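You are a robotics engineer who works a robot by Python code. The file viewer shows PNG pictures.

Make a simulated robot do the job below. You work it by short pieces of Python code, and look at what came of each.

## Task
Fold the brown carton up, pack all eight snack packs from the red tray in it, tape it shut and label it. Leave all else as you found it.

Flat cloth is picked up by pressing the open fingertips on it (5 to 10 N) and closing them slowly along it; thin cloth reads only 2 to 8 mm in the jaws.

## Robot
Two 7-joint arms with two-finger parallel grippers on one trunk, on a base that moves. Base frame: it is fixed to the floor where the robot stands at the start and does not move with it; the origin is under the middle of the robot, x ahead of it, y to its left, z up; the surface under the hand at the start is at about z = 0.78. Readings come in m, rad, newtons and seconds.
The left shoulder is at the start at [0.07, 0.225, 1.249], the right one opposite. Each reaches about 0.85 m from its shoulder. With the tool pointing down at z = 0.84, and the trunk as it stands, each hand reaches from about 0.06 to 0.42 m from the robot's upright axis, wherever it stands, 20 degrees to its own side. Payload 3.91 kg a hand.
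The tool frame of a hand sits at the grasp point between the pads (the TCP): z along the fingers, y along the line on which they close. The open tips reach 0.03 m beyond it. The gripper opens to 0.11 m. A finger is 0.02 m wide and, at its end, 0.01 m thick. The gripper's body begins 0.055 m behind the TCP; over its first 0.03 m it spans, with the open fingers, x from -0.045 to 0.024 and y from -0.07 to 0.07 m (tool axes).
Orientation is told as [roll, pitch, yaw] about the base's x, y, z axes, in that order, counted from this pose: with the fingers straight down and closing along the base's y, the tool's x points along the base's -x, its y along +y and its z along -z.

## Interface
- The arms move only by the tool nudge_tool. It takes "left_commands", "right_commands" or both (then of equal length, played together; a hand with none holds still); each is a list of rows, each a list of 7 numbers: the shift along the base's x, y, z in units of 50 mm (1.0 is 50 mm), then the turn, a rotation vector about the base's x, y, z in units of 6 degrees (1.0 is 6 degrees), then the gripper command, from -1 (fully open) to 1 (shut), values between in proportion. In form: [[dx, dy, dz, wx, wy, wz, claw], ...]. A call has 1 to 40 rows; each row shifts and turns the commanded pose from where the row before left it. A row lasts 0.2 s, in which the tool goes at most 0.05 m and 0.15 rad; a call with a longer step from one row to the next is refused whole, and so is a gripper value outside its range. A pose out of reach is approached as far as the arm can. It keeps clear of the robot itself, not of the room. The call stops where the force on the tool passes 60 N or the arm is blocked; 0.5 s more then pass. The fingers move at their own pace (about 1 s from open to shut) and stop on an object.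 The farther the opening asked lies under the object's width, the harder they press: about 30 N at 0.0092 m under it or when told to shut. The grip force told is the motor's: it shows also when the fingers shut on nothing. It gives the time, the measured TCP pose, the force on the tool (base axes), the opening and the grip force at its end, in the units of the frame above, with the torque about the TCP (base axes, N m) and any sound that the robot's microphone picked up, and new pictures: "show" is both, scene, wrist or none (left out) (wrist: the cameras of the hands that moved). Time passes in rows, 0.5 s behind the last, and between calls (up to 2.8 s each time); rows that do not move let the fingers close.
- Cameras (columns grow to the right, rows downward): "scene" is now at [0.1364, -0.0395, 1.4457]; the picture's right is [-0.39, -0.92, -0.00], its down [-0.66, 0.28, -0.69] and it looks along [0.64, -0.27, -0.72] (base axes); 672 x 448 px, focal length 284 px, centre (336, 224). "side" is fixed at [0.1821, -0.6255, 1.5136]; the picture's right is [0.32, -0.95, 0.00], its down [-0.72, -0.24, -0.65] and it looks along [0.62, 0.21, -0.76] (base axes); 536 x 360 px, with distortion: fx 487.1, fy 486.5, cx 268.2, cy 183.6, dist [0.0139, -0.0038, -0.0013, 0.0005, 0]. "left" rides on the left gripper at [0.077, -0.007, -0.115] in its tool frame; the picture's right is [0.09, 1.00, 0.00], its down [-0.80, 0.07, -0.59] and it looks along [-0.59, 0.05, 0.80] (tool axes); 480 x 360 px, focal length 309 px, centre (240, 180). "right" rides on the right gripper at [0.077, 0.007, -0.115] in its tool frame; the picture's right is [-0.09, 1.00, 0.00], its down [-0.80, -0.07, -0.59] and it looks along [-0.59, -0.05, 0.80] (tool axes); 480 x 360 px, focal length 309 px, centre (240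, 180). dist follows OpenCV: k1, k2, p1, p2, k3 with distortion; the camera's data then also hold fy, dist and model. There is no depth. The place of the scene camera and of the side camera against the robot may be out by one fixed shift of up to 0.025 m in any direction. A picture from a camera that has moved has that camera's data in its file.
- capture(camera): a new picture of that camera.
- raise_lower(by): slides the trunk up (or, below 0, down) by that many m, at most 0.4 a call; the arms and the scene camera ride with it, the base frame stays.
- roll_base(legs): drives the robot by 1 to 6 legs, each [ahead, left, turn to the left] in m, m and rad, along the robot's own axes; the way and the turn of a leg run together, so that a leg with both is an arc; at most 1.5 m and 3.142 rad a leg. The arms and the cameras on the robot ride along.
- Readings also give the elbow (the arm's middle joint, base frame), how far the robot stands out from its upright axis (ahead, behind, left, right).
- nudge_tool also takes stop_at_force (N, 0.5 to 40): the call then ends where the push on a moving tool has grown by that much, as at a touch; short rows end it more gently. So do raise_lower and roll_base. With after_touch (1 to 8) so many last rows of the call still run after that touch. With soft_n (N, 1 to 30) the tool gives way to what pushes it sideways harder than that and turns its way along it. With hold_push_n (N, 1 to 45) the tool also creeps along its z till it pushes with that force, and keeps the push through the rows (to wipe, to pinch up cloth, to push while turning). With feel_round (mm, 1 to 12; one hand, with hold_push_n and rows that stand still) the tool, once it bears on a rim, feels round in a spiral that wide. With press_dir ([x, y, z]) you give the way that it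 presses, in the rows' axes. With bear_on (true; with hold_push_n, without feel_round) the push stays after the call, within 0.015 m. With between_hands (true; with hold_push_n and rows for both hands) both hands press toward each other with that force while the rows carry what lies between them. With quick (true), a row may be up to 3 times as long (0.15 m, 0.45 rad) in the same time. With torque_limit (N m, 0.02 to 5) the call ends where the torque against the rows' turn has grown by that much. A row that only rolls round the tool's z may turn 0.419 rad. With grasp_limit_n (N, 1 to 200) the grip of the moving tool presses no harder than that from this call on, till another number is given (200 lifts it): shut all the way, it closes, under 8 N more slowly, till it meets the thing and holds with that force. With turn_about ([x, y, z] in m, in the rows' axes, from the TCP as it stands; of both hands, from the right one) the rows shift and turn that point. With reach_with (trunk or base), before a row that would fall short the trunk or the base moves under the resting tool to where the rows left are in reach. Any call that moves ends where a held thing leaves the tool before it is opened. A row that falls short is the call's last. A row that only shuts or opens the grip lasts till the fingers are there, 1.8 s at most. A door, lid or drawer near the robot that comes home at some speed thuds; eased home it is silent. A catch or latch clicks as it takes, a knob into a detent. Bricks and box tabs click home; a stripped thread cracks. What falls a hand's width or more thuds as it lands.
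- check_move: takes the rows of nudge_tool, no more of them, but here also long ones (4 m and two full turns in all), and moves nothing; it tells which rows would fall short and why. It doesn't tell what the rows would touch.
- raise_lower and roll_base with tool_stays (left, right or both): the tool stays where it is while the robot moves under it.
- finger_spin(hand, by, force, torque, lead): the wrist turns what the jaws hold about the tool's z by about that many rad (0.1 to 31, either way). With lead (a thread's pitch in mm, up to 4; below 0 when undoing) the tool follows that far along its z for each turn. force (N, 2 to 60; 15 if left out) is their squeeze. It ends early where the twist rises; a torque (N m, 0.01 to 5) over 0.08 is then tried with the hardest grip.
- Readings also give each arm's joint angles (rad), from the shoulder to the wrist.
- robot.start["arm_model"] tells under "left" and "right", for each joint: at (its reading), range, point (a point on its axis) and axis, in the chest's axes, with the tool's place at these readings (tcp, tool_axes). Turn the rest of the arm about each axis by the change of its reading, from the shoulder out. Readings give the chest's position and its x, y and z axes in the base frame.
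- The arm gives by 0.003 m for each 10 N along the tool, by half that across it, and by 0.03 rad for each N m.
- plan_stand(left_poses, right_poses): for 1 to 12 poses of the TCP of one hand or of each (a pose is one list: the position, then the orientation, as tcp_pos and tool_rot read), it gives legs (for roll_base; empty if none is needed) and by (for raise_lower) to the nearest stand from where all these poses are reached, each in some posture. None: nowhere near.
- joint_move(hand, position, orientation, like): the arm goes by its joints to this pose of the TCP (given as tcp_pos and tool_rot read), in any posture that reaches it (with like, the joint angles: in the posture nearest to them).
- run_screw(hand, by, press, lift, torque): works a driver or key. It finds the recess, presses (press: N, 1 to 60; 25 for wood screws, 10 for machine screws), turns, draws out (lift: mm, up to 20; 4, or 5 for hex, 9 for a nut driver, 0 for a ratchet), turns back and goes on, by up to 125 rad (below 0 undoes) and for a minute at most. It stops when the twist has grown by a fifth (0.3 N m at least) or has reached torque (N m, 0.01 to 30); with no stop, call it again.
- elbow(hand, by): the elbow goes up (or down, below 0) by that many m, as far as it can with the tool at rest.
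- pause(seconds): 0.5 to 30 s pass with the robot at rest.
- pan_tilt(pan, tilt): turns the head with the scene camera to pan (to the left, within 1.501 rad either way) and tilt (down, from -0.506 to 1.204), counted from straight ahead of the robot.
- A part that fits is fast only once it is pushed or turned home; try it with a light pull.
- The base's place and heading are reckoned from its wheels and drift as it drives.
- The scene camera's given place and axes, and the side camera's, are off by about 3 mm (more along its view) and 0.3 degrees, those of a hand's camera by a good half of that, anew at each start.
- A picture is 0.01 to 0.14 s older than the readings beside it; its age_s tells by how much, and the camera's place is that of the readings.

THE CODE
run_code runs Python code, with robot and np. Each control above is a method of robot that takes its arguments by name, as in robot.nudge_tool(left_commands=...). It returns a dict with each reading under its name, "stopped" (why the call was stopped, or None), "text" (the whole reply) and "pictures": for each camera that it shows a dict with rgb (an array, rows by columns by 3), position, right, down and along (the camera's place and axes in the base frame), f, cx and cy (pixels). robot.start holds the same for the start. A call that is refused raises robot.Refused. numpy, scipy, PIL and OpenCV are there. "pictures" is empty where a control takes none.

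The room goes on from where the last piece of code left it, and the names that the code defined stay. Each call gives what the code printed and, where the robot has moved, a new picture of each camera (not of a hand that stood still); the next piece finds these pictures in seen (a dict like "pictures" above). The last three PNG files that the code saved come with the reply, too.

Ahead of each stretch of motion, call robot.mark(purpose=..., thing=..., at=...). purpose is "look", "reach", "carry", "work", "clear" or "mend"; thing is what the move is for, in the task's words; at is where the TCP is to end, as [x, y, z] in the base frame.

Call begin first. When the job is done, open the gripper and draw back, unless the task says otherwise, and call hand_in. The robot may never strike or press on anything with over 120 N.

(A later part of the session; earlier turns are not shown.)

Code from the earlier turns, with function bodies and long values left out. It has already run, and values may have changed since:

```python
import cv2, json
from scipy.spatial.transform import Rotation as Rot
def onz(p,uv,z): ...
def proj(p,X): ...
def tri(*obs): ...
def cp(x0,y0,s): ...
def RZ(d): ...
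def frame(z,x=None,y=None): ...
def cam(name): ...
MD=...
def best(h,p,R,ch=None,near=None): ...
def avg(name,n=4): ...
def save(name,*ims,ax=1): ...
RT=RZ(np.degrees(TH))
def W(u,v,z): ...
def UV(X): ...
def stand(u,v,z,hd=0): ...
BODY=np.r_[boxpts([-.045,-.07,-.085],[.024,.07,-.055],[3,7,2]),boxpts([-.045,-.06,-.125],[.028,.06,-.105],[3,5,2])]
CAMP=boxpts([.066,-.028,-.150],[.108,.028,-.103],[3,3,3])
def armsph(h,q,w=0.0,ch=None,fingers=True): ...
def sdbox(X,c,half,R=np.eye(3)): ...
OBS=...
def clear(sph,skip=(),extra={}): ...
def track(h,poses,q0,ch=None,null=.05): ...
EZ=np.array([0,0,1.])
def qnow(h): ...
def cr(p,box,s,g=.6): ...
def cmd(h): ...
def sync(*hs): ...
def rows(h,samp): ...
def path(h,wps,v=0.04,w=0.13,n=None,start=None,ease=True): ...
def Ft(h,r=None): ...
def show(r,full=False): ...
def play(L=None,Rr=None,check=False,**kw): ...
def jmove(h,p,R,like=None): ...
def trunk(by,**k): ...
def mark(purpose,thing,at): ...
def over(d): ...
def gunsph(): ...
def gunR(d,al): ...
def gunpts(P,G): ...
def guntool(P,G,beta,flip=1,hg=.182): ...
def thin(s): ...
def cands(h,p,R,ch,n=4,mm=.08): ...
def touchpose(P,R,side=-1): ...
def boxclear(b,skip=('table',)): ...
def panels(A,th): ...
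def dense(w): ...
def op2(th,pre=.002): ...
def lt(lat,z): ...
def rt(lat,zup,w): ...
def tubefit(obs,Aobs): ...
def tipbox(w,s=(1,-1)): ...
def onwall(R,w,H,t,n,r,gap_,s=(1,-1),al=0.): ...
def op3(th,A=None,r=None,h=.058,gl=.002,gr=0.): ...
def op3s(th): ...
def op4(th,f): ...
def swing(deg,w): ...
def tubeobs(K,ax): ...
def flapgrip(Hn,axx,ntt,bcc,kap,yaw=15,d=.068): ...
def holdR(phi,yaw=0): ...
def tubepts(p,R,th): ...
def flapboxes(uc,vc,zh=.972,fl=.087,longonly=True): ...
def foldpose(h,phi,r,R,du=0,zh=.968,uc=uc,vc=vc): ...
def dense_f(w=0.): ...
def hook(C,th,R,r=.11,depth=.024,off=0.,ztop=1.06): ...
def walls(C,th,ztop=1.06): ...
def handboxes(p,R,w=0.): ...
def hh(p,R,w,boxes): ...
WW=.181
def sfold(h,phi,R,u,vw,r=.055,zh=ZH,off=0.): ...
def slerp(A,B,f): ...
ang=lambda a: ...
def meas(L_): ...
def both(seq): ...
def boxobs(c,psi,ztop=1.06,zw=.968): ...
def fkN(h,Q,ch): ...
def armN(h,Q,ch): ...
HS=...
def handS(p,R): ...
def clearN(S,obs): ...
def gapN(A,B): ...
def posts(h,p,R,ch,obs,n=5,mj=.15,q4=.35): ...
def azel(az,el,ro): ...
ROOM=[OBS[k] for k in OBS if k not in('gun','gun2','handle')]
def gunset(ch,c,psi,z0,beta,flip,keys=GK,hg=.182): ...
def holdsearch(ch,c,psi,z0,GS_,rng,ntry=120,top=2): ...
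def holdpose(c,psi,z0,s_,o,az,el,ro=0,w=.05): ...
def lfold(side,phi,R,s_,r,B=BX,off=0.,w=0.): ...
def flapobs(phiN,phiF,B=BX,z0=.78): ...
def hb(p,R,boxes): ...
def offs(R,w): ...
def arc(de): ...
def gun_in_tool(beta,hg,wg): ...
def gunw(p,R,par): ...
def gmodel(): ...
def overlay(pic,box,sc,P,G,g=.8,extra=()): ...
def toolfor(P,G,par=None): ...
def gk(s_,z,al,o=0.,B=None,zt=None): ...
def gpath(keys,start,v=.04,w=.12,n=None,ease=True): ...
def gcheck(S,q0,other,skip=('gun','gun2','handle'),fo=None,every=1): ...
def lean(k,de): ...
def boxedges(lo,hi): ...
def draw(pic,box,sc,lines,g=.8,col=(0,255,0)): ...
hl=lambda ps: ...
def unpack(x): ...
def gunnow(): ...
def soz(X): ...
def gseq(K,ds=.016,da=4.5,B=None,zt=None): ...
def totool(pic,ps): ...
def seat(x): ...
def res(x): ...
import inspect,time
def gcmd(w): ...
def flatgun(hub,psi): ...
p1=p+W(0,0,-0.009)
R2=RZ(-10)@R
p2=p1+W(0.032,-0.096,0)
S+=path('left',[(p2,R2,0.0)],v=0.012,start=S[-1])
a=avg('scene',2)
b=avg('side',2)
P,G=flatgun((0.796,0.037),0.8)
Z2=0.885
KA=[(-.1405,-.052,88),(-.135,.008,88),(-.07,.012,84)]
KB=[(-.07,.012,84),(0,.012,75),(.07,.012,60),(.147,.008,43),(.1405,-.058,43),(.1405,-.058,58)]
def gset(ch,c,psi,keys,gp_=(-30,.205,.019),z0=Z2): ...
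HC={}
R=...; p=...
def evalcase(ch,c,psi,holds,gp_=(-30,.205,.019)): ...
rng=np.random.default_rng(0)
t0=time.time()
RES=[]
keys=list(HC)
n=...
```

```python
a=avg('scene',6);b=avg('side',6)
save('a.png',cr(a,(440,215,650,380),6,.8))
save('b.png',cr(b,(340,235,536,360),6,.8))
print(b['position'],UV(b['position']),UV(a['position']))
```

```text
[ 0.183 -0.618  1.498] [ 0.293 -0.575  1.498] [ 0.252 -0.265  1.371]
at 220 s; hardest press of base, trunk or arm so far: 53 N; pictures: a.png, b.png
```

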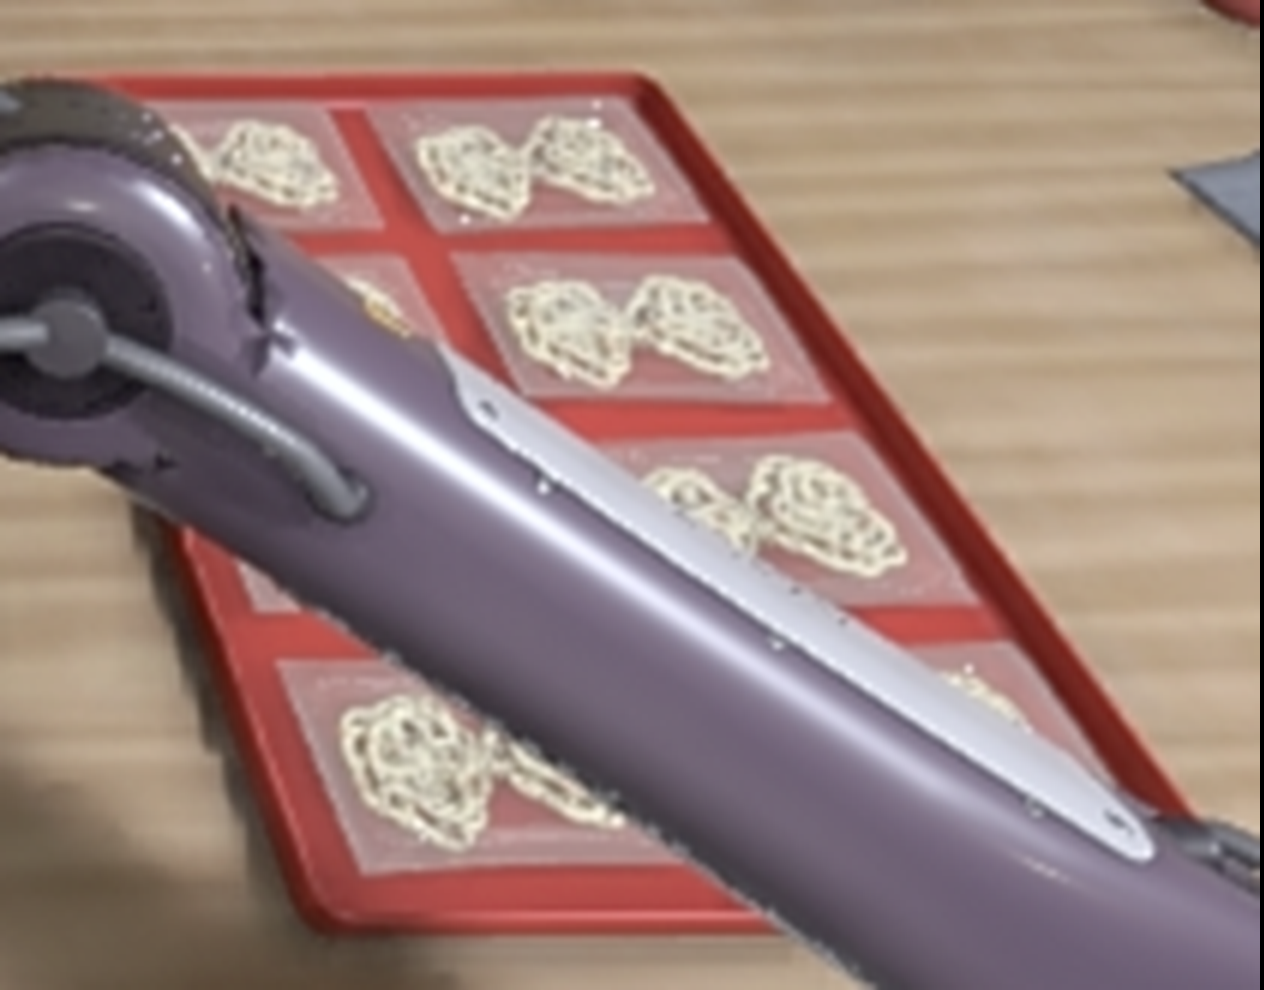

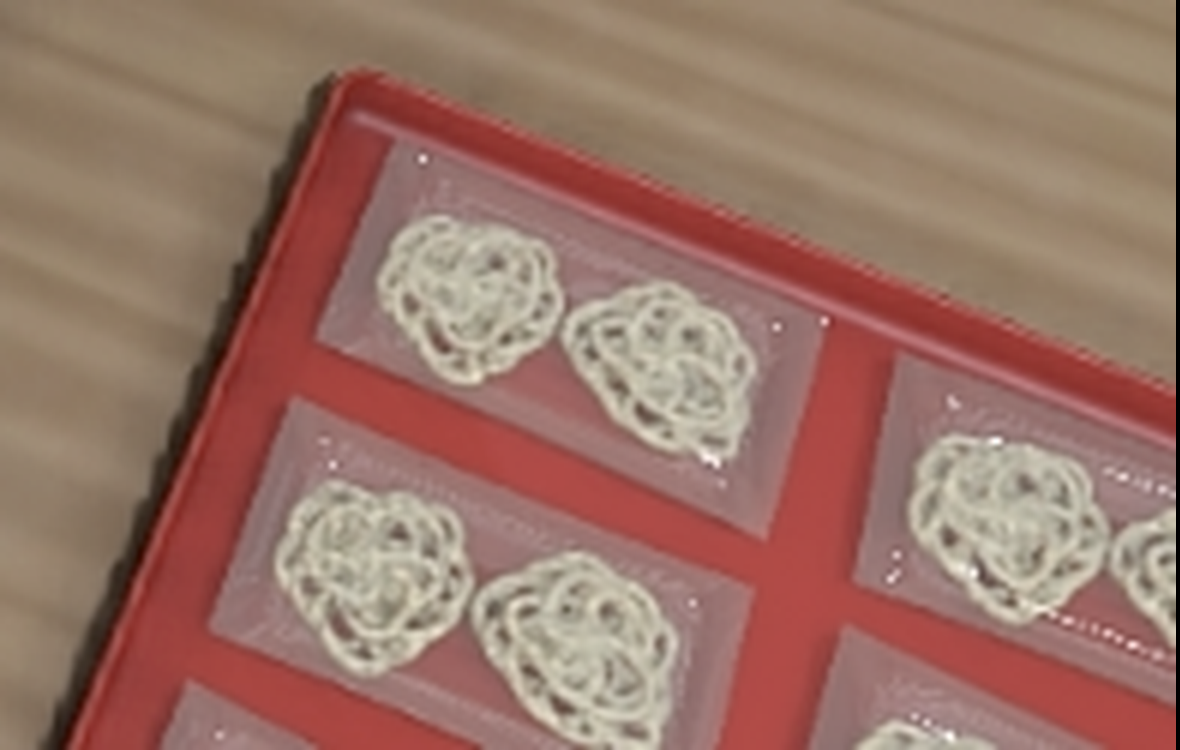

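```python
A=cp(440,215,6);B=cp(340,235,6)
for k,x,y in [('R1 farleft',(362,104),(897,352)),('R1 nearleft',(432,232),(857,585)),('L1 farright',(328,108),(828,320)),('L1 nearright',(384,227),(767,541)),('L2 farright',(405,255),(755,582)),('R2 farleft',(451,250),(843,626)),('nest R1',(478,168),(1008,525)),('nest L1',(280,163),(665,370))]:
    X,e=tri((a,A(*x)),(b,B(*y)));print(k,UV(X),e)
for z in(.79,.795):
    Q=[UV(onz(b,B(*y),z)) for y in[(397,138),(828,320),(767,541),(316,338)]];print(Q,[round(np.linalg.norm(Q[i]-Q[i-1]),4) for i in range(4)])
    Q=[UV(onz(a,A(*y),z)) for y in[(451,250),(742,254),(832,400),(530,400)]];print(Q,[round(np.linalg.norm(Q[i]-Q[i-1]),4) for i in range(4)])
```

```text
R1 farleft [ 0.79  -0.7    0.797] [0.002, 0.002]
R1 nearleft [ 0.723 -0.708  0.79 ] [0.0009, 0.0009]
L1 farright [ 0.787 -0.682  0.8  ] [0.0002, 0.0002]
L1 nearright [ 0.72  -0.684  0.796] [0.0011, 0.0011]
L2 farright [ 0.703 -0.684  0.8  ] [0.0005, 0.0005]
R2 farleft [ 0.706 -0.705  0.799] [0.0015, 0.0015]
nest R1 [ 0.752 -0.735  0.799] [0.001, 0.001]
nest L1 [ 0.751 -0.648  0.801] [0.0008, 0.0008]
[array([ 0.793, -0.564,  0.79 ]), array([ 0.793, -0.684,  0.79 ]), array([ 0.722, -0.685,  0.79 ]), array([ 0.722, -0.566,  0.79 ])] [np.float64(0.0709), np.float64(0.1195), np.float64(0.071), np.float64(0.1197)]
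[array([ 0.714, -0.712,  0.79 ]), array([ 0.715, -0.835,  0.79 ]), array([ 0.642, -0.832,  0.79 ]), array([ 0.639, -0.712,  0.79 ])] [np.float64(0.0751), np.float64(0.1233), np.float64(0.073), np.float64(0.1199)]
[array([ 0.789, -0.564,  0.795]), array([ 0.79 , -0.683,  0.795]), array([ 0.719, -0.684,  0.795]), array([ 0.719, -0.566,  0.795])] [np.float64(0.0704), np.float64(0.1187), np.float64(0.0705), np.float64(0.1188)]
[array([ 0.71 , -0.708,  0.795]), array([ 0.711, -0.83 ,  0.795]), array([ 0.639, -0.827,  0.795]), array([ 0.636, -0.709,  0.795])] [np.float64(0.0744), np.float64(0.1222), np.float64(0.0724), np.float64(0.1189)]
at 220 s; hardest press of base, trunk or arm so far: 53 N; pictures: none, as the robot has not moved
```

```python
print(robot.start['stands out'],robot.start['robot x, y, heading'],robot.start['left_tcp_pos'],robot.start['left_elbow'])
print(HS.round(3));print(BODY.min(0),BODY.max(0),CAMP.min(0),CAMP.max(0))
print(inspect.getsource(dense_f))
import os;print([f for f in os.listdir('.') if f.endswith('png')])
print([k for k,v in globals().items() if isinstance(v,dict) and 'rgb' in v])
```

```text
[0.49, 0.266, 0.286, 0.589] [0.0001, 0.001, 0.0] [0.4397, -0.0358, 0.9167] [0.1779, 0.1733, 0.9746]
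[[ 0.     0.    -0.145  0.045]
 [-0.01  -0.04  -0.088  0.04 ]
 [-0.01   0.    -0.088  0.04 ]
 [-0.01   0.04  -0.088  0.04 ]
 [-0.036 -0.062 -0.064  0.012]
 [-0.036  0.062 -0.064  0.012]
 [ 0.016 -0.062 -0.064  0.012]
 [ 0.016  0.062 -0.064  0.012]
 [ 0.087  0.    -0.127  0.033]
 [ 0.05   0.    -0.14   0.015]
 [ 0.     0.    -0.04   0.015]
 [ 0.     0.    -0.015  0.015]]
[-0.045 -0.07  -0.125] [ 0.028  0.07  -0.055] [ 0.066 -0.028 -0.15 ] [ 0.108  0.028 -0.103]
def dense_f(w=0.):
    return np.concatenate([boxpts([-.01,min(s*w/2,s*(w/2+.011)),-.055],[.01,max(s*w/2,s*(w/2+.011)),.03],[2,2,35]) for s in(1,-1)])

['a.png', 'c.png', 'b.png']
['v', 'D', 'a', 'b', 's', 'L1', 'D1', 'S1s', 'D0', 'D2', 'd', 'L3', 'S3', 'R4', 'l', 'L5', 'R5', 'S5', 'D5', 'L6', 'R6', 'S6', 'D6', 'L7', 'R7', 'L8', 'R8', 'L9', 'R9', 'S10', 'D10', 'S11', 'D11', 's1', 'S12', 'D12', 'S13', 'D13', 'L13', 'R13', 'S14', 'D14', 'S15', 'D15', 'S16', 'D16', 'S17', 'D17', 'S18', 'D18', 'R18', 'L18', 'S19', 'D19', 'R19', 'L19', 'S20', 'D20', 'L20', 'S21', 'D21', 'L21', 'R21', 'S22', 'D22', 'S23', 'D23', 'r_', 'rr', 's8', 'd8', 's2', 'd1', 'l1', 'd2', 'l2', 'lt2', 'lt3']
at 220 s; hardest press of base, trunk or arm so far: 53 N; pictures: none, as the robot has not moved
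```

```python
def packR(psi,camleft,la,ll):
    """closing across the box; la: lean toward the robot (deg), ll: wrist leaning to the right (deg)"""
    M=RT@RZ(psi);e1,e2=M[:,0],M[:,1]
    R=frame(-EZ,x=e2 if camleft else -e2)
    return Rot.from_rotvec(np.radians(-la)*e2).as_matrix()@Rot.from_rotvec(np.radians(ll)*e1).as_matrix()@R
def upbox(c,psi): return boxobs(c,psi,.972,.969)
PK=[(0.755,-0.625),(0.669,-0.627),(0.581,-0.630),(0.491,-0.632),(0.758,-0.765),(0.674,-0.769),(0.588,-0.773),(0.502,-0.777)]
print((packR(0,False,14,15)[:,2]@RT).round(2))
def reach(h,p,R,ch,obs):
    x=posts(h,p,R,ch,obs,n=3,mj=.12,q4=.45)
    if x is None: return None
    return x[0][np.argmax(x[2])]
t0=time.time();OUT=[]
for hd in(-5,5,15,25,35):
  for vb in(-.254,-.32,-.38,-.44):
    for z in(1.1,1.2):
      ch=stand(.11,vb,z,hd)
      ok=sum(reach('right',W(u,v,.815),packR(0,False,0,10),ch,ROOM) is not None for u,v in (PK[0],PK[3],PK[4],PK[7]))
      if ok<4: print(hd,vb,z,'picks',ok);continue
      for c,psi in(((.73,-.37),0),((.73,-.33),0),((.74,-.35),12),((.785,-.31),0)):
        M=RT@RZ(psi);res=[]
        for s_,cl,ll in((-.045,True,4),(.063,False,15)):
          for o,la in((.04,14),(-.04,-14)):
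            R=packR(psi,cl,la,ll);p=W(*c,.795)+s_*M[:,1]+o*M[:,0]-.025*R[:,2]
            q=reach('right',p,R,ch,ROOM);res.append(None if q is None else round(float(q[3]),2))
        if None not in res: print(hd,vb,z,c,psi,res)
print(time.time()-t0)
```

```text
[ 0.23  0.26 -0.94]
-5 -0.254 1.1 picks 3
-5 -0.254 1.2 picks 3
-5 -0.32 1.1 picks 3
-5 -0.32 1.2 picks 3
-5 -0.38 1.2 picks 3
5 -0.254 1.1 picks 3
5 -0.254 1.2 picks 3
5 -0.32 1.1 (0.73, -0.37) 0 [1.27, 1.03, 0.95, 1.04]
5 -0.32 1.1 (0.73, -0.33) 0 [1.13, 0.86, 0.95, 0.63]
5 -0.32 1.2 (0.73, -0.37) 0 [0.99, 0.88, 0.82, 0.85]
15 -0.254 1.1 (0.73, -0.37) 0 [1.41, 1.27, 1.35, 1.22]
15 -0.254 1.1 (0.73, -0.33) 0 [1.39, 1.25, 1.46, 1.24]
15 -0.254 1.1 (0.74, -0.35) 12 [1.26, 1.13, 1.28, 1.15]
15 -0.254 1.1 (0.785, -0.31) 0 [1.18, 0.83, 0.94, 0.91]
15 -0.254 1.2 picks 3
15 -0.32 1.1 (0.73, -0.37) 0 [1.37, 1.22, 1.25, 1.12]
15 -0.32 1.1 (0.73, -0.33) 0 [1.37, 1.16, 1.15, 1.23]
15 -0.32 1.1 (0.74, -0.35) 12 [1.28, 1.05, 1.16, 1.01]
15 -0.32 1.1 (0.785, -0.31) 0 [0.92, 0.7, 0.65, 0.75]
15 -0.32 1.2 (0.73, -0.37) 0 [1.24, 1.04, 1.1, 1.15]
15 -0.32 1.2 (0.73, -0.33) 0 [1.19, 0.97, 1.2, 1.07]
15 -0.32 1.2 (0.74, -0.35) 12 [1.06, 0.96, 1.01, 1.02]
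15 -0.38 1.1 (0.73, -0.37) 0 [1.41, 1.15, 1.1, 0.96]
15 -0.38 1.1 (0.73, -0.33) 0 [1.24, 1.04, 1.2, 1.08]
15 -0.38 1.1 (0.74, -0.35) 12 [1.27, 0.92, 1.23, 0.94]
15 -0.38 1.2 (0.73, -0.37) 0 [1.14, 0.92, 0.98, 1.01]
15 -0.38 1.2 (0.73, -0.33) 0 [1.03, 1.01, 0.97, 0.9]
15 -0.38 1.2 (0.74, -0.35) 12 [0.97, 0.63, 1.07, 0.85]
15 -0.44 1.1 (0.73, -0.37) 0 [1.18, 0.97, 1.15, 0.69]
15 -0.44 1.1 (0.73, -0.33) 0 [1.02, 0.82, 0.75, 0.73]
15 -0.44 1.1 (0.74, -0.35) 12 [1.01, 0.7, 1.05, 0.83]
15 -0.44 1.2 (0.73, -0.37) 0 [0.96, 0.73, 0.77, 0.81]
25 -0.254 1.1 (0.73, -0.37) 0 [1.61, 1.46, 1.54, 1.46]
25 -0.254 1.1 (0.73, -0.33) 0 [1.58, 1.45, 1.5, 1.4]
25 -0.254 1.1 (0.74, -0.35) 12 [1.46, 1.37, 1.48, 1.36]
25 -0.254 1.1 (0.785, -0.31) 0 [1.27, 1.17, 1.16, 1.1]
25 -0.254 1.2 (0.73, -0.37) 0 [1.55, 1.36, 1.37, 1.34]
25 -0.254 1.2 (0.73, -0.33) 0 [1.53, 1.27, 1.4, 1.21]
25 -0.254 1.2 (0.74, -0.35) 12 [1.44, 1.2, 1.3, 1.24]
25 -0.254 1.2 (0.785, -0.31) 0 [1.26, 0.98, 1.2, 0.78]
25 -0.32 1.1 (0.73, -0.37) 0 [1.57, 1.44, 1.47, 1.37]
25 -0.32 1.1 (0.73, -0.33) 0 [1.51, 1.4, 1.4, 1.3]
25 -0.32 1.1 (0.74, -0.35) 12 [1.43, 1.29, 1.39, 1.27]
25 -0.32 1.1 (0.785, -0.31) 0 [1.25, 1.04, 1.23, 0.85]
25 -0.32 1.2 (0.73, -0.37) 0 [1.52, 1.26, 1.35, 1.25]
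25 -0.32 1.2 (0.73, -0.33) 0 [1.48, 1.24, 1.24, 1.09]
25 -0.32 1.2 (0.74, -0.35) 12 [1.28, 1.21, 1.21, 1.08]
25 -0.32 1.2 (0.785, -0.31) 0 [0.99, 0.79, 1.09, 0.93]
25 -0.38 1.1 picks 3
25 -0.38 1.2 (0.73, -0.37) 0 [1.46, 1.21, 1.2, 1.05]
25 -0.38 1.2 (0.73, -0.33) 0 [1.28, 1.13, 1.11, 0.92]
25 -0.38 1.2 (0.74, -0.35) 12 [1.2, 1.06, 1.11, 0.92]
25 -0.38 1.2 (0.785, -0.31) 0 [0.88, 0.82, 0.69, 0.52]
25 -0.44 1.1 picks 3
25 -0.44 1.2 (0.73, -0.37) 0 [1.25, 1.08, 1.06, 0.84]
25 -0.44 1.2 (0.73, -0.33) 0 [1.16, 0.94, 1.02, 1.0]
25 -0.44 1.2 (0.74, -0.35) 12 [1.06, 0.83, 0.95, 0.64]
35 -0.254 1.1 (0.73, -0.37) 0 [1.75, 1.73, 1.75, 1.61]
35 -0.254 1.1 (0.73, -0.33) 0 [1.73, 1.6, 1.7, 1.57]
35 -0.254 1.1 (0.74, -0.35) 12 [1.61, 1.49, 1.73, 1.56]
35 -0.254 1.1 (0.785, -0.31) 0 [1.58, 1.42, 1.5, 1.32]
35 -0.254 1.2 (0.73, -0.37) 0 [1.56, 1.47, 1.63, 1.43]
35 -0.254 1.2 (0.73, -0.33) 0 [1.68, 1.47, 1.5, 1.45]
35 -0.254 1.2 (0.74, -0.35) 12 [1.46, 1.36, 1.57, 1.37]
35 -0.254 1.2 (0.785, -0.31) 0 [1.44, 1.2, 1.23, 1.07]
35 -0.32 1.1 (0.73, -0.37) 0 [1.7, 1.64, 1.64, 1.55]
35 -0.32 1.1 (0.73, -0.33) 0 [1.68, 1.62, 1.59, 1.58]
35 -0.32 1.1 (0.74, -0.35) 12 [1.6, 1.57, 1.58, 1.5]
35 -0.32 1.1 (0.785, -0.31) 0 [1.44, 1.26, 1.34, 1.23]
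35 -0.32 1.2 (0.73, -0.37) 0 [1.54, 1.49, 1.47, 1.43]
35 -0.32 1.2 (0.73, -0.33) 0 [1.62, 1.49, 1.48, 1.31]
35 -0.32 1.2 (0.74, -0.35) 12 [1.57, 1.34, 1.41, 1.35]
35 -0.32 1.2 (0.785, -0.31) 0 [1.4, 1.18, 1.29, 1.15]
35 -0.38 1.1 picks 3
35 -0.38 1.2 (0.73, -0.37) 0 [1.61, 1.4, 1.44, 1.28]
35 -0.38 1.2 (0.73, -0.33) 0 [1.56, 1.42, 1.46, 1.37]
35 -0.38 1.2 (0.74, -0.35) 12 [1.5, 1.33, 1.38, 1.27]
35 -0.38 1.2 (0.785, -0.31) 0 [1.29, 1.05, 0.98, 1.03]
35 -0.44 1.1 picks 3
35 -0.44 1.2 (0.73, -0.37) 0 [1.53, 1.31, 1.27, 1.32]
35 -0.44 1.2 (0.73, -0.33) 0 [1.46, 1.27, 1.33, 1.24]
35 -0.44 1.2 (0.74, -0.35) 12 [1.42, 1.12, 1.17, 1.02]
35 -0.44 1.2 (0.785, -0.31) 0 [1.16, 0.76, 0.99, 0.83]
4.391870737075806
at 220 s; hardest press of base, trunk or arm so far: 53 N; pictures: none, as the robot has not moved
```

```python
def boxedges(c,psi,zs,w=WW,l=.260):
    M=RT@RZ(psi);C=[W(*c,0)+sx*w/2*M[:,0]+sy*l/2*M[:,1] for sx,sy in((1,1),(1,-1),(-1,-1),(-1,1),(1,1))]
    E=[np.array([x+z*EZ for x in C]) for z in zs]+[np.array([x+min(zs)*EZ,x+max(zs)*EZ]) for x in C[:4]]
    return E
def ov(pic,box,sc,E,g=.8):
    box=np.array(box);im=cr(pic,box,sc,g).copy()
    for e in E:
        uv=np.array([proj(pic,X) for X in e]);uv=((uv+.5-box[:2])*sc)
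        if np.abs(uv).max()<1e4: cv2.polylines(im,[uv.round().astype(np.int32)],False,(0,255,0),1,cv2.LINE_AA)
    return im
E=boxedges((.7305,-.287),-4.8,(.78,.974))
save('a.png',ov(a,(270,160,430,290),6,E));save('b.png',ov(b,(125,80,360,295),4,E))
def wallpose(h,P,psi,phi,lam,flip,w=.06,gap_=0.):
    """open fingertips on an end wall of the box whose pinch centre is P"""
    M=RT@RZ(psi);e1,e2=M[:,0],M[:,1];s_=1 if h=='left' else -1;f,l_=np.radians([phi,lam])
    y=np.cos(f)*e1+np.sin(f)*EZ;n=-np.sin(f)*e1+np.cos(f)*EZ
    z=-s_*np.cos(l_)*e2-np.sin(l_)*n;y=y*flip;R=np.c_[np.cross(y,z),y,z]
    return P+s_*e2*(.130+gap_+.009*abs(np.sin(l_)))-.03*z,R
def boxS(P,psi,th,d=.062):
    """turned box as an obstacle; th=0: taped face up"""
    M=RZ(psi)@Rot.from_euler('y',-th,degrees=True).as_matrix()
    return (UV(P)+M[:,2]*(d-.097),[.0905,.130,.097],M)
for h in('left','right'):
  for flip in(1,-1):
    p,R=wallpose(h,W(.7305,-.287,.912),-4.8,20,40,flip)
    print(h,flip,'cam dir',(R[:,0]@RT).round(2),'turn from now',round(np.degrees(Rot.from_matrix(R@cmd(h)[1].T).magnitude())))
    for st in((-.254,1.19,-15.8),(-.29,1.15,-5),(-.30,1.12,0)):
        x=posts(h,p,R,stand(.11,*st),ROOM,n=2);print('   ',st,None if x is None else x[0].round(2).tolist(),clearN(handS(p,R),ROOM).round(3))
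```

```text
left 1 cam dir [ 0.31  0.62 -0.72] turn from now 108
    (-0.254, 1.19, -15.8) [[0.63, 0.98, -0.41, 1.39, -1.26, 0.26, 0.13], [1.9, 1.19, -2.34, 1.56, -0.28, 0.66, 0.73]] 0.06
    (-0.29, 1.15, -5) [[1.11, 0.85, -0.9, 1.21, -1.27, 0.4, 0.13], [1.94, 0.9, -2.37, 1.42, -0.17, 0.8, 0.87]] 0.06
    (-0.3, 1.12, 0) [[1.29, 0.74, -1.05, 1.1, -1.29, 0.47, 0.13], [1.96, 0.77, -2.36, 1.35, -0.12, 0.87, 0.94]] 0.06
left -1 cam dir [-0.31 -0.62  0.72] turn from now 104
    (-0.254, 1.19, -15.8) [[0.89, 1.17, -0.93, 1.47, -0.95, 0.47, -2.82], [1.92, 1.18, -2.36, 1.56, -0.27, 0.66, -2.4]] 0.065
    (-0.29, 1.15, -5) [[1.35, 0.95, -1.36, 1.3, -0.97, 0.6, -2.82], [1.94, 0.9, -2.38, 1.42, -0.15, 0.8, -2.27]] 0.065
    (-0.3, 1.12, 0) [[1.48, 0.82, -1.46, 1.21, -1.0, 0.67, -2.81], [1.96, 0.77, -2.36, 1.35, -0.13, 0.87, -2.2]] 0.065
right 1 cam dir [-0.21  0.66  0.72] turn from now 134
    (-0.254, 1.19, -15.8) [[1.35, 0.47, -1.45, 1.07, -0.88, 0.53, -2.8], [1.77, 0.39, -2.39, 1.2, 0.14, 0.72, -2.0]] 0.08
    (-0.29, 1.15, -5) [[1.06, 0.68, -0.87, 1.34, -1.17, 0.2, -2.82], [1.93, 0.7, -2.36, 1.5, -0.04, 0.59, -2.07]] 0.08
    (-0.3, 1.12, 0) [[0.97, 0.76, -0.67, 1.45, -1.26, 0.13, -2.76], [2.05, 0.84, -2.4, 1.62, -0.12, 0.57, -2.07]] 0.08
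right -1 cam dir [ 0.21 -0.66 -0.72] turn from now 60
    (-0.254, 1.19, -15.8) [[1.12, 0.32, -0.83, 0.89, -1.31, 0.13, -0.03], [1.76, 0.39, -2.38, 1.2, 0.13, 0.72, 1.13]] 0.083
    (-0.29, 1.15, -5) [[0.97, 0.59, -0.65, 1.29, -1.31, 0.07, 0.23], [1.92, 0.7, -2.35, 1.5, -0.05, 0.59, 1.07]] 0.083
    (-0.3, 1.12, 0) [[0.97, 0.76, -0.67, 1.45, -1.26, 0.13, 0.38], [2.05, 0.85, -2.39, 1.62, -0.13, 0.57, 1.07]] 0.083
at 220 s; hardest press of base, trunk or arm so far: 53 N; pictures: a.png, b.png
```

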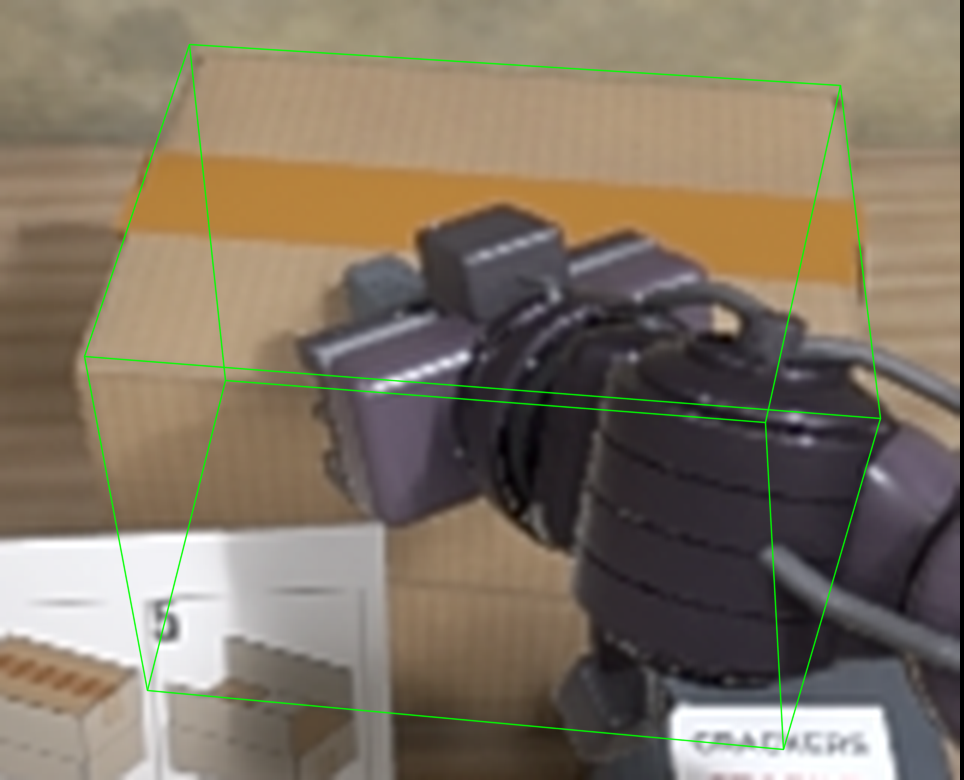

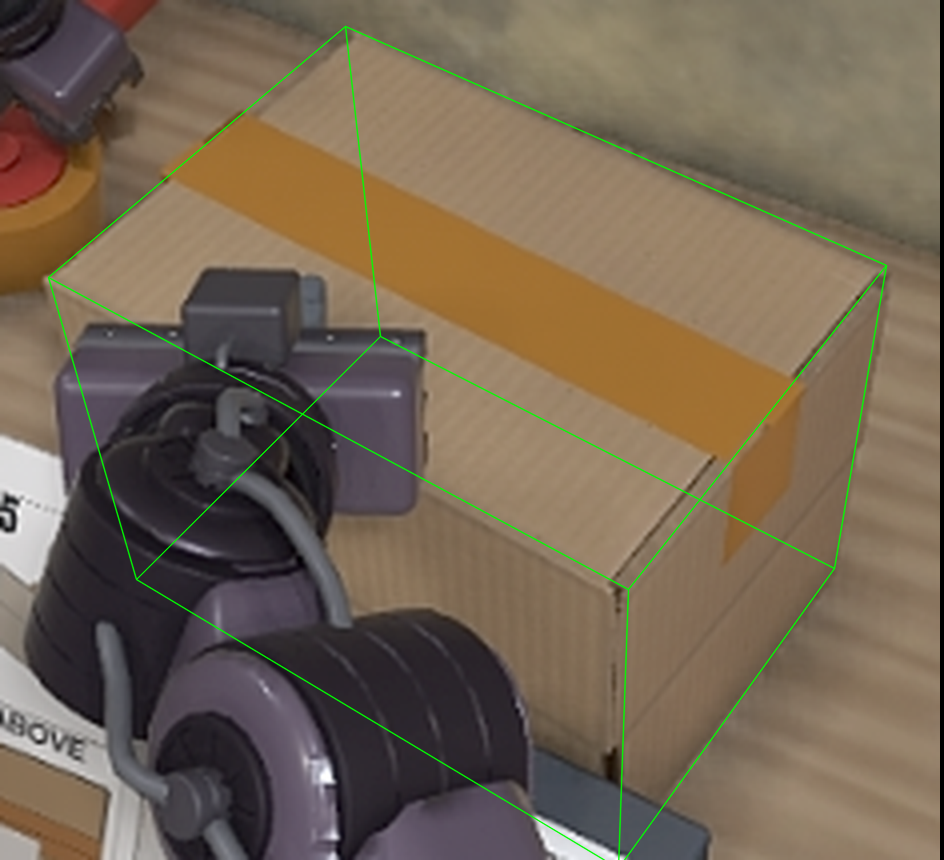

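```python
from scipy.interpolate import PchipInterpolator as PI
def turnseq(sg,phi0,lamk,Pk,psik,flips,step=7.5,d=.062,w=.06,gap_=0.):
    """sg=+1: top comes toward the robot"""
    th=np.arange(0,180.01,step);lam=PI(*zip(*lamk))(th);P=PI([k[0] for k in Pk],[k[1:] for k in Pk])(th);ps=np.interp(th,*zip(*psik))
    out={h:[wallpose(h,W(*P[i]),ps[i],phi0+sg*th[i],lam[i],flips[h],w,gap_) for i in range(len(th))] for h in flips}
    return th,out,[boxS(W(*P[i]),ps[i],sg*th[i],d) for i in range(len(th))]
def turncheck(ch,th,out,bx,q0,every=2):
    for h in out:
        q=q0[h];T=track(h,out[h],q,ch);print(h)
        for i,((q,e),(p,R)) in enumerate(zip(T,out[h])):
            if i%every: continue
            sp=armsph(h,q,.06,ch,fingers=False)
            print('  ',th[i],UV(p),q.round(2),'e%.3f'%e,clear(sp),'box',hb(p,R,{'b':bx[i]}) if False else round(float((sdbox(sp[:,:3]@RT,*bx[i])-sp[:,3]).min()),3),boxclear(bx[i],()) if h=='left' else '')
ch=stand(.11,-.29,1.15,-3);fl={'left':1,'right':-1}
Pk=[(0,.729,-.2855,.935),(45,.73,-.30,.985),(90,.73,-.32,1.0),(135,.735,-.335,.98),(165,.745,-.34,.91),(180,.745,-.34,.86)]
for sg,lamk in((1,[(0,40),(60,35),(95,18),(125,-15),(150,-35),(180,-42)]),(-1,[(0,40),(25,30),(55,0),(85,-25),(120,-38),(180,-42)])):
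    th,out,bx=turnseq(sg,20,lamk,Pk,[(0,-5.2),(180,-3)],fl)
    q0={h:best(h,*out[h][0],ch,near=np.array([1.5,.7,-1.7,1.4,-.7,.6,.6]))[0] for h in out}
    print('SG',sg);turncheck(ch,th,out,bx,q0,3)
```

```text
SG 1
left
   0.0 [ 0.737 -0.127  0.953] [ 1.63  0.92 -1.74  1.33 -0.75  0.74  0.51] e0.000 (0.072, 'card') box 0.042 (-0.001, 'disp')
   22.5 [ 0.731 -0.133  0.98 ] [ 1.55  1.11 -1.66  1.6  -0.47  0.53  0.37] e0.000 (0.053, 'card') box 0.043 (0.029, 'table')
   45.0 [ 0.727 -0.14   0.993] [ 1.43  1.2  -1.66  1.71 -0.12  0.45  0.13] e0.000 (0.036, 'card') box 0.046 (0.03, 'card')
   67.5 [ 0.726 -0.149  0.996] [ 1.3   1.16 -1.67  1.66  0.24  0.52 -0.14] e0.000 (0.006, 'card') box 0.051 (0.05, 'card')
   90.0 [ 0.731 -0.158  0.996] [ 1.23  0.99 -1.67  1.4   0.47  0.85 -0.36] e0.000 (-0.008, 'card') box 0.066 (0.063, 'disp')
   112.5 [ 0.742 -0.169  0.995] [ 1.35  0.75 -1.76  0.99  0.51  1.32 -0.6 ] e0.000 (0.033, 'card') box 0.085 (0.079, 'disp')
   135.0 [ 0.75  -0.175  0.991] [ 1.61  0.56 -2.16  0.8   0.63  1.46 -0.84] e0.000 (0.1, 'fan') box 0.071 (0.054, 'card')
   157.5 [ 0.754 -0.181  0.95 ] [ 1.88  0.56 -2.47  1.11  0.17  1.11 -1.6 ] e0.000 (0.099, 'card') box 0.047 (0.054, 'disp')
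   180.0 [ 0.746 -0.182  0.879] [ 1.87  0.64 -2.53  1.35  0.15  0.64 -2.03] e0.000 (0.064, 'card') box 0.037 (0.018, 'table')
right
   0.0 [ 0.708 -0.443  0.953] [ 1.52  0.9  -1.59  1.52 -0.7   0.47  0.69] e0.000 (0.1, 'disp') box 0.042 
   22.5 [ 0.703 -0.449  0.98 ] [ 1.47  1.06 -1.57  1.74 -0.45  0.28  0.47] e0.000 (0.103, 'disp') box 0.043 
   45.0 [ 0.701 -0.458  0.993] [ 1.36  1.15 -1.59  1.82 -0.11  0.23  0.15] e0.000 (0.1, 'disp') box 0.046 
   67.5 [ 0.701 -0.468  0.996] [ 1.25  1.15 -1.63  1.76  0.22  0.38 -0.18] e0.000 (0.082, 'disp') box 0.051 
   90.0 [ 0.708 -0.48   0.996] [ 1.21  1.02 -1.64  1.48  0.43  0.78 -0.42] e0.000 (0.093, 'disp') box 0.066 
   112.5 [ 0.721 -0.488  0.995] [ 1.35  0.8  -1.75  1.06  0.45  1.28 -0.67] e0.000 (0.111, 'tray') box 0.085 
   135.0 [ 0.73  -0.496  0.991] [ 1.63  0.62 -2.17  0.85  0.54  1.46 -0.92] e0.000 (0.143, 'tray') box 0.071 
   157.5 [ 0.735 -0.499  0.95 ] [ 1.89  0.59 -2.54  1.08  0.31  1.14 -1.52] e0.000 (0.143, 'tray') box 0.047 
   180.0 [ 0.73  -0.498  0.879] [ 1.87  0.69 -2.54  1.33  0.15  0.7  -2.06] e0.000 (0.056, 'tray') box 0.037 
SG -1
left
   0.0 [ 0.737 -0.127  0.953] [ 1.63  0.92 -1.74  1.33 -0.75  0.74  0.51] e0.000 (0.072, 'card') box 0.042 (-0.001, 'disp')
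   22.5 [ 0.744 -0.132  0.981] [ 1.7   0.66 -1.88  0.92 -0.99  1.2   0.59] e0.000 (0.092, 'fan') box 0.054 (0.012, 'disp')
   45.0 [ 0.745 -0.14   0.99 ] [ 1.54  0.54 -1.8   0.63 -1.05  1.58  0.8 ] e0.000 (0.062, 'gun') box 0.077 (0.004, 'card')
   67.5 [ 0.738 -0.149  0.991] [ 1.02  0.59 -0.67  0.77 -1.41  0.99  0.99] e0.000 (0.028, 'card') box 0.08 (0.008, 'disp')
   90.0 [ 0.728 -0.159  0.995] [ 0.49  0.43  0.05  1.35 -1.21  0.41  1.67] e0.000 (-0.016, 'card') box 0.068 (0.015, 'card')
   112.5 [ 0.724 -0.168  0.995] [ 0.38  0.35  0.14  1.62 -1.15  0.03  2.15] e0.000 (0.002, 'card') box 0.05 (0.008, 'card')
   135.0 [ 0.728 -0.175  0.988] [ 0.48  0.38  0.08  1.63 -1.27 -0.2   2.59] e0.000 (0.033, 'card') box 0.043 (0.029, 'card')
   157.5 [ 0.739 -0.181  0.946] [ 0.66  0.4  -0.04  1.41 -1.43 -0.3   2.89] e0.000 (0.025, 'card') box 0.038 (0.039, 'card')
   180.0 [ 0.746 -0.182  0.879] [ 0.9   0.45 -0.4   0.94 -1.43 -0.12  2.98] e0.018 (0.013, 'card') box 0.038 (0.018, 'table')
right
   0.0 [ 0.708 -0.443  0.953] [ 1.52  0.9  -1.59  1.52 -0.7   0.47  0.69] e0.000 (0.1, 'disp') box 0.042 
   22.5 [ 0.717 -0.452  0.981] [ 1.58  0.73 -1.6   1.17 -0.92  0.89  0.81] e0.000 (0.139, 'tray') box 0.054 
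   45.0 [ 0.719 -0.461  0.99 ] [ 1.37  0.69 -1.39  0.96 -0.94  1.19  1.02] e0.000 (0.097, 'tray') box 0.077 
   67.5 [ 0.713 -0.47   0.991] [ 0.83  0.71 -0.67  1.17 -0.92  0.95  1.43] e0.000 (0.077, 'tray') box 0.08 
   90.0 [ 0.705 -0.479  0.995] [ 0.42  0.63 -0.21  1.51 -0.81  0.55  1.91] e0.000 (0.09, 'disp') box 0.068 
   112.5 [ 0.703 -0.486  0.995] [ 0.32  0.61 -0.08  1.71 -0.83  0.19  2.33] e0.000 (0.097, 'disp') box 0.05 
   135.0 [ 0.708 -0.492  0.988] [ 0.46  0.65 -0.11  1.69 -1.04  0.01  2.72] e0.000 (0.113, 'disp') box 0.043 
   157.5 [ 0.721 -0.497  0.946] [ 0.68  0.63 -0.25  1.45 -1.26 -0.05  2.97] e0.000 (0.099, 'tray') box 0.038 
   180.0 [ 0.73  -0.498  0.879] [ 0.95  0.54 -0.52  0.92 -1.41  0.02  2.98] e0.016 (0.045, 'tray') box 0.039
at 220 s; hardest press of base, trunk or arm so far: 53 N; pictures: none, as the robot has not moved
```

```python
def mkturn(c,psi,phi0=24):
    Pk=[(0,.729,-.2855,.94),(45,.725,-.295,1.02),(90,.71,-.31,1.055),(130,.70,(c[1]-.31)/2,1.04),(162,c[0]-.015,c[1],.94),(180,c[0],c[1],.862)]
    lamk=[(0,40),(50,32),(90,14),(120,-12),(150,-34),(180,-42)]
    return turnseq(1,phi0,lamk,Pk,[(0,-5.2),(90,psi+2),(180,psi)],fl)
for st in[(-.31,1.12,10),(-.32,1.12,13),(-.30,1.12,15),(-.33,1.16,13),(-.30,1.16,17)]:
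  ch=stand(.11,*st)
  pk=[reach('right',W(u,v,.815),packR(0,cl,la,ll),ch,ROOM) for (u,v),cl,la,ll in ((PK[0],False,7,15),(PK[3],True,-7,4),(PK[4],False,7,15),(PK[4],True,7,4),(PK[7],True,-7,4))]
  print(st,'picks',[None if q is None else round(float(q[3]),2) for q in pk])
  for c,psi in(((.745,-.345),0),((.76,-.335),0),((.775,-.325),2)):
    M=RT@RZ(psi);res=[]
    for s_,cl,ll in((-.045,True,4),(.063,False,15)):
      for o,la in((.04,14),(-.04,-14)):
        R=packR(psi,cl,la,ll);p=W(*c,.795)+s_*M[:,1]+o*M[:,0]-.025*R[:,2]
        q=reach('right',p,R,ch,ROOM);res.append(None if q is None else round(float(q[3]),2))
    th,out,bx=mkturn(c,psi);o_=[]
    for h in out:
        q0=best(h,*out[h][0],ch,near=np.array([1.6,.7,-1.8,1.4,-.7,.6,.6]))[0]
        T=track(h,out[h],q0,ch);Q=np.array([t[0] for t in T]);lo,hi=MD[h]['rg'].T
        o_.append((h,'e%.3f'%max(t[1] for t in T),'q4 %.2f'%Q[:,3].min(),'lim %.2f'%np.minimum(Q-lo,hi-Q).min(),min(clear(armsph(h,q,.06,ch)) for q in Q)))
    print('   ',c,psi,res,o_)
```

```text
(-0.31, 1.12, 10) picks [1.14, 2.17, 0.71, 0.91, 1.88]
    (0.745, -0.345) 0 [1.11, 1.05, 1.03, 0.91] [('left', 'e0.000', 'q4 1.00', 'lim 0.04', (0.025, 'card')), ('right', 'e0.000', 'q4 1.31', 'lim 0.02', (0.053, 'tray'))]
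    (0.76, -0.335) 0 [1.17, 0.85, 1.08, 0.51] [('left', 'e0.000', 'q4 0.94', 'lim 0.04', (0.025, 'card')), ('right', 'e0.000', 'q4 1.32', 'lim 0.03', (0.053, 'tray'))]
    (0.775, -0.325) 2 [1.04, None, 0.62, 0.66] [('left', 'e0.000', 'q4 0.94', 'lim 0.03', (0.025, 'card')), ('right', 'e0.000', 'q4 1.24', 'lim 0.03', (0.053, 'tray'))]
(-0.32, 1.12, 13) picks [1.23, 2.22, 0.78, 1.02, 1.81]
    (0.745, -0.345) 0 [1.19, 1.01, 1.09, 0.96] [('left', 'e0.000', 'q4 0.88', 'lim 0.05', (0.023, 'card')), ('right', 'e0.000', 'q4 1.40', 'lim 0.03', (0.053, 'tray'))]
    (0.76, -0.335) 0 [1.04, 0.97, 0.9, 0.69] [('left', 'e0.000', 'q4 0.80', 'lim 0.04', (0.023, 'card')), ('right', 'e0.000', 'q4 1.40', 'lim 0.03', (0.053, 'tray'))]
    (0.775, -0.325) 2 [1.12, 0.69, 0.71, 0.65] [('left', 'e0.000', 'q4 0.80', 'lim 0.04', (0.023, 'card')), ('right', 'e0.000', 'q4 1.31', 'lim 0.03', (0.053, 'tray'))]
(-0.3, 1.12, 15) picks [1.1, 2.2, 0.71, 1.0, 1.88]
    (0.745, -0.345) 0 [1.27, 1.09, 1.11, 0.97] [('left', 'e0.000', 'q4 0.84', 'lim 0.05', (0.025, 'card')), ('right', 'e0.000', 'q4 1.37', 'lim 0.03', (0.053, 'tray'))]
    (0.76, -0.335) 0 [1.16, 0.96, 1.21, 0.81] [('left', 'e0.000', 'q4 0.77', 'lim 0.04', (0.025, 'card')), ('right', 'e0.000', 'q4 1.37', 'lim 0.02', (0.053, 'tray'))]
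    (0.775, -0.325) 2 [1.01, 0.8, 0.88, 0.76] [('left', 'e0.000', 'q4 0.76', 'lim 0.03', (0.025, 'card')), ('right', 'e0.000', 'q4 1.30', 'lim 0.03', (0.053, 'tray'))]
(-0.33, 1.16, 13) picks [1.18, 2.16, 0.82, 0.97, 1.77]
    (0.745, -0.345) 0 [1.07, 1.06, 0.93, 0.88] [('left', 'e0.000', 'q4 0.85', 'lim 0.03', (0.027, 'card')), ('right', 'e0.000', 'q4 1.41', 'lim 0.02', (0.053, 'tray'))]
    (0.76, -0.335) 0 [1.17, 0.79, 1.05, 0.51] [('left', 'e0.000', 'q4 0.76', 'lim 0.03', (0.027, 'card')), ('right', 'e0.000', 'q4 1.41', 'lim 0.04', (0.053, 'tray'))]
    (0.775, -0.325) 2 [0.81, 0.57, 0.62, 0.5] [('left', 'e0.000', 'q4 0.76', 'lim 0.03', (0.027, 'card')), ('right', 'e0.000', 'q4 1.31', 'lim 0.03', (0.053, 'tray'))]
(-0.3, 1.16, 17) picks [1.19, 2.12, 0.72, 0.92, 1.7]
    (0.745, -0.345) 0 [1.24, 1.12, 1.31, 0.94] [('left', 'e0.000', 'q4 0.68', 'lim 0.03', (0.022, 'card')), ('right', 'e0.000', 'q4 1.32', 'lim 0.24', (0.053, 'tray'))]
    (0.76, -0.335) 0 [1.16, 1.08, 0.98, 0.78] [('left', 'e0.000', 'q4 0.55', 'lim 0.04', (0.022, 'card')), ('right', 'e0.000', 'q4 1.32', 'lim 0.32', (0.053, 'tray'))]
    (0.775, -0.325) 2 [0.98, 0.83, 0.85, 0.77] [('left', 'e0.000', 'q4 0.56', 'lim 0.07', (0.022, 'card')), ('right', 'e0.000', 'q4 1.30', 'lim 0.11', (0.053, 'tray'))]
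at 220 s; hardest press of base, trunk or arm so far: 53 N; pictures: none, as the robot has not moved
```

```python
P0=W(.729,-.2855,.912);PS0=-5.2;PHI0=24
pre={h:wallpose(h,P0,PS0,PHI0,40,fl[h],gap_=.03) for h in fl}
bx0={'box':boxS(P0,PS0,0)}
pl,Rl=cmd('left');pr,Rr_=cmd('right')
WL=[(pl+W(0,0,.045),Rl,0.),(W(.785,-.02,.97),slerp(Rl,pre['left'][1],.5),.03),(*pre['left'],.06)]
WR=[(pr+W(0,-.02,.025),Rr_,0.),(W(.68,-.44,1.03),slerp(Rr_,pre['right'][1],.55),.04),(W(.70,-.485,.985),slerp(Rr_,pre['right'][1],.85),.06),(*pre['right'],.06)]
def chk(h,S,extra={},skip=(),every=1,q0=None,ch=None):
    T=track(h,[x[:2] for x in S],qnow(h) if q0 is None else q0,ch)
    for i,(x,(q,e)) in enumerate(zip(S,T)):
        if i%every and i!=len(S)-1: continue
        sp=armsph(h,q,(1-x[2])*.055,ch);print(h[0],i,UV(x[0]),q.round(2),'e%.3f'%e,clear(sp,skip,extra))
    return T
n=max(len(path('left',WL)),len(path('right',WR)))
SL=path('left',WL,n=n);SR=path('right',WR,n=n)
chk('left',SL,bx0);chk('right',SR,bx0)
play(SL,SR,check=True);
```

```text
l 0 [0.824 0.022 0.877] [ 1.71  0.9  -2.05  1.21 -1.06 -0.17 -1.07] e0.000 (0.007, 'gun')
l 1 [0.822 0.02  0.906] [ 1.76  0.91 -2.03  1.22 -1.14 -0.13 -1.05] e0.000 (0.036, 'gun')
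l 2 [0.817 0.014 0.915] [ 1.77  0.91 -1.99  1.19 -1.19 -0.05 -0.99] e0.000 (0.045, 'gun')
l 3 [0.811 0.009 0.924] [ 1.77  0.92 -1.95  1.16 -1.23  0.03 -0.93] e0.000 (0.055, 'gun')
l 4 [0.806 0.003 0.933] [ 1.77  0.92 -1.92  1.13 -1.27  0.11 -0.87] e0.000 (0.064, 'gun')
l 5 [ 0.801 -0.003  0.942] [ 1.77  0.93 -1.88  1.11 -1.3   0.18 -0.82] e0.000 (0.072, 'gun')
l 6 [ 0.796 -0.008  0.951] [ 1.77  0.95 -1.85  1.09 -1.33  0.25 -0.75] e0.000 (0.08, 'gun')
l 7 [ 0.791 -0.014  0.96 ] [ 1.76  0.96 -1.81  1.08 -1.35  0.32 -0.69] e0.000 (0.079, 'fan')
l 8 [ 0.785 -0.02   0.969] [ 1.75  0.99 -1.77  1.07 -1.36  0.38 -0.61] e0.000 (0.069, 'fan')
l 9 [ 0.779 -0.03   0.965] [ 1.71  1.02 -1.73  1.11 -1.33  0.43 -0.51] e0.000 (0.064, 'fan')
l 10 [ 0.773 -0.04   0.96 ] [ 1.65  1.06 -1.68  1.15 -1.28  0.47 -0.4 ] e0.000 (0.061, 'fan')
l 11 [ 0.767 -0.05   0.954] [ 1.59  1.1  -1.62  1.2  -1.22  0.51 -0.28] e0.000 (0.058, 'fan')
l 12 [ 0.76  -0.061  0.949] [ 1.52  1.15 -1.57  1.27 -1.14  0.55 -0.15] e0.000 (0.054, 'fan')
l 13 [ 0.754 -0.071  0.943] [ 1.44  1.2  -1.52  1.33 -1.03  0.58 -0.01] e0.000 (0.049, 'box')
l 14 [ 0.748 -0.081  0.938] [ 1.35  1.25 -1.47  1.4  -0.91  0.6   0.13] e0.000 (0.041, 'box')
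l 15 [ 0.741 -0.092  0.932] [ 1.25  1.29 -1.43  1.47 -0.76  0.61  0.29] e0.000 (0.033, 'box')
l 16 [ 0.738 -0.097  0.93 ] [ 1.2   1.31 -1.41  1.5  -0.69  0.61  0.36] e0.000 (0.029, 'box')
r 0 [ 0.656 -0.261  0.994] [ 0.9   0.32 -1.15  1.83 -0.45 -0.84  1.23] e0.000 (-0.002, 'box')
r 1 [ 0.656 -0.276  1.011] [ 0.91  0.34 -1.08  1.86 -0.55 -0.82  1.28] e0.000 (0.014, 'box')
r 2 [ 0.659 -0.297  1.013] [ 0.92  0.41 -1.04  1.86 -0.61 -0.72  1.25] e0.000 (0.016, 'box')
r 3 [ 0.662 -0.318  1.016] [ 0.93  0.47 -1.01  1.86 -0.66 -0.61  1.22] e0.000 (0.018, 'box')
r 4 [ 0.665 -0.339  1.018] [ 0.95  0.52 -0.99  1.84 -0.7  -0.5   1.17] e0.000 (0.02, 'box')
r 5 [ 0.669 -0.361  1.021] [ 0.97  0.57 -0.97  1.82 -0.74 -0.38  1.12] e0.000 (0.021, 'box')
r 6 [ 0.672 -0.382  1.023] [ 0.99  0.61 -0.95  1.79 -0.78 -0.27  1.06] e0.000 (0.022, 'box')
r 7 [ 0.675 -0.403  1.026] [ 1.02  0.65 -0.94  1.74 -0.82 -0.16  0.99] e0.000 (0.023, 'box')
r 8 [ 0.678 -0.424  1.028] [ 1.05  0.68 -0.94  1.69 -0.86 -0.06  0.91] e0.000 (0.024, 'box')
r 9 [ 0.681 -0.443  1.027] [ 1.08  0.69 -0.95  1.63 -0.89  0.04  0.82] e0.000 (0.022, 'box')
r 10 [ 0.686 -0.453  1.017] [ 1.1   0.68 -0.97  1.55 -0.91  0.11  0.72] e0.000 (0.016, 'box')
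r 11 [ 0.691 -0.464  1.006] [ 1.13  0.67 -1.01  1.47 -0.94  0.18  0.61] e0.000 (0.018, 'box')
r 12 [ 0.695 -0.474  0.996] [ 1.16  0.65 -1.04  1.38 -0.97  0.26  0.5 ] e0.000 (0.024, 'box')
r 13 [ 0.7   -0.485  0.985] [ 1.2   0.63 -1.09  1.28 -1.    0.33  0.39] e0.000 (0.036, 'box')
r 14 [ 0.702 -0.48   0.963] [ 1.21  0.59 -1.14  1.22 -1.    0.36  0.3 ] e0.000 (0.033, 'box')
r 15 [ 0.703 -0.475  0.941] [ 1.22  0.55 -1.19  1.14 -1.    0.39  0.21] e0.000 (0.031, 'box')
r 16 [ 0.704 -0.473  0.93 ] [ 1.22  0.53 -1.22  1.1  -1.    0.41  0.17] e0.000 (0.029, 'box')
every row is in reach
at 220 s; hardest press of base, trunk or arm so far: 53 N; pictures: scene, side
```

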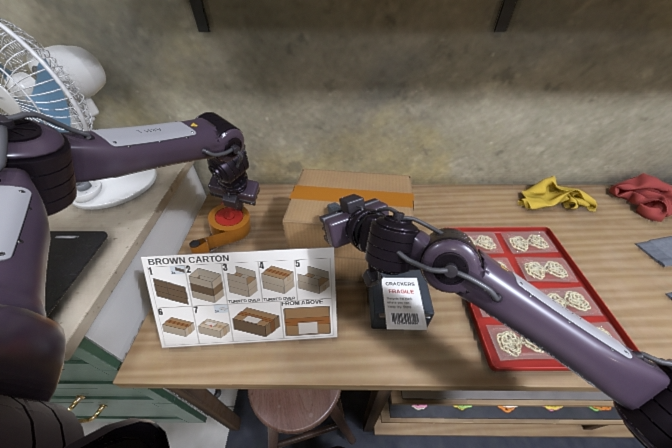

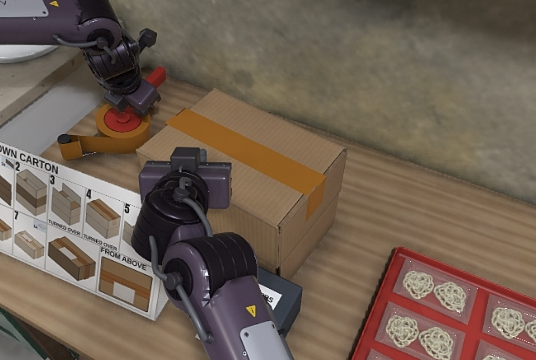

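```python
sync('right');pr,Rr_=cmd('right')
WR=[(pr+W(0,-.012,.02),Rr_,0.),(W(.675,-.44,1.035),slerp(Rr_,pre['right'][1],.55),.04),(W(.70,-.49,.99),slerp(Rr_,pre['right'][1],.85),.06),(*pre['right'],.06)]
n=max(len(path('left',WL)),len(path('right',WR)))
SL=path('left',WL,n=n);SR=path('right',WR,n=n)
mark('reach','brown carton',pre['right'][0])
r=play(SL,SR)
l=cam('left');rr=cam('right')
save('a.png',cr(l,(0,0,480,360),2,.7),cr(rr,(0,0,480,360),2,.7))
```

```text
t 225.1 stopped None | base [0.0619, -0.2696, -0.459] chest z 1.1902
  left uvz [ 0.741 -0.096  0.927] z [ 0.19 -0.78 -0.59] F [ 0.  -0.1 -0.1] T [0.   0.04 0.01] w 0.0598 gf 0.0 q [ 1.3   1.3  -1.54  1.48 -0.64  0.63  0.38]
  right uvz [ 0.706 -0.469  0.928] z [ 0.33  0.74 -0.58] F [-0.   0.2 -0.7] T [ 0.05 -0.04  0.02] w 0.0598 gf 0.0 q [ 1.24  0.51 -1.25  1.08 -0.98  0.43  0.17]
  dev left [ 2.4  0.6 -2.4] mm 0.4 deg
  dev right [ 2.2  3.5 -1.3] mm 0.3 deg
at 225 s; hardest press of base, trunk or arm so far: 53 N; pictures: scene, right, left, side, a.png
```

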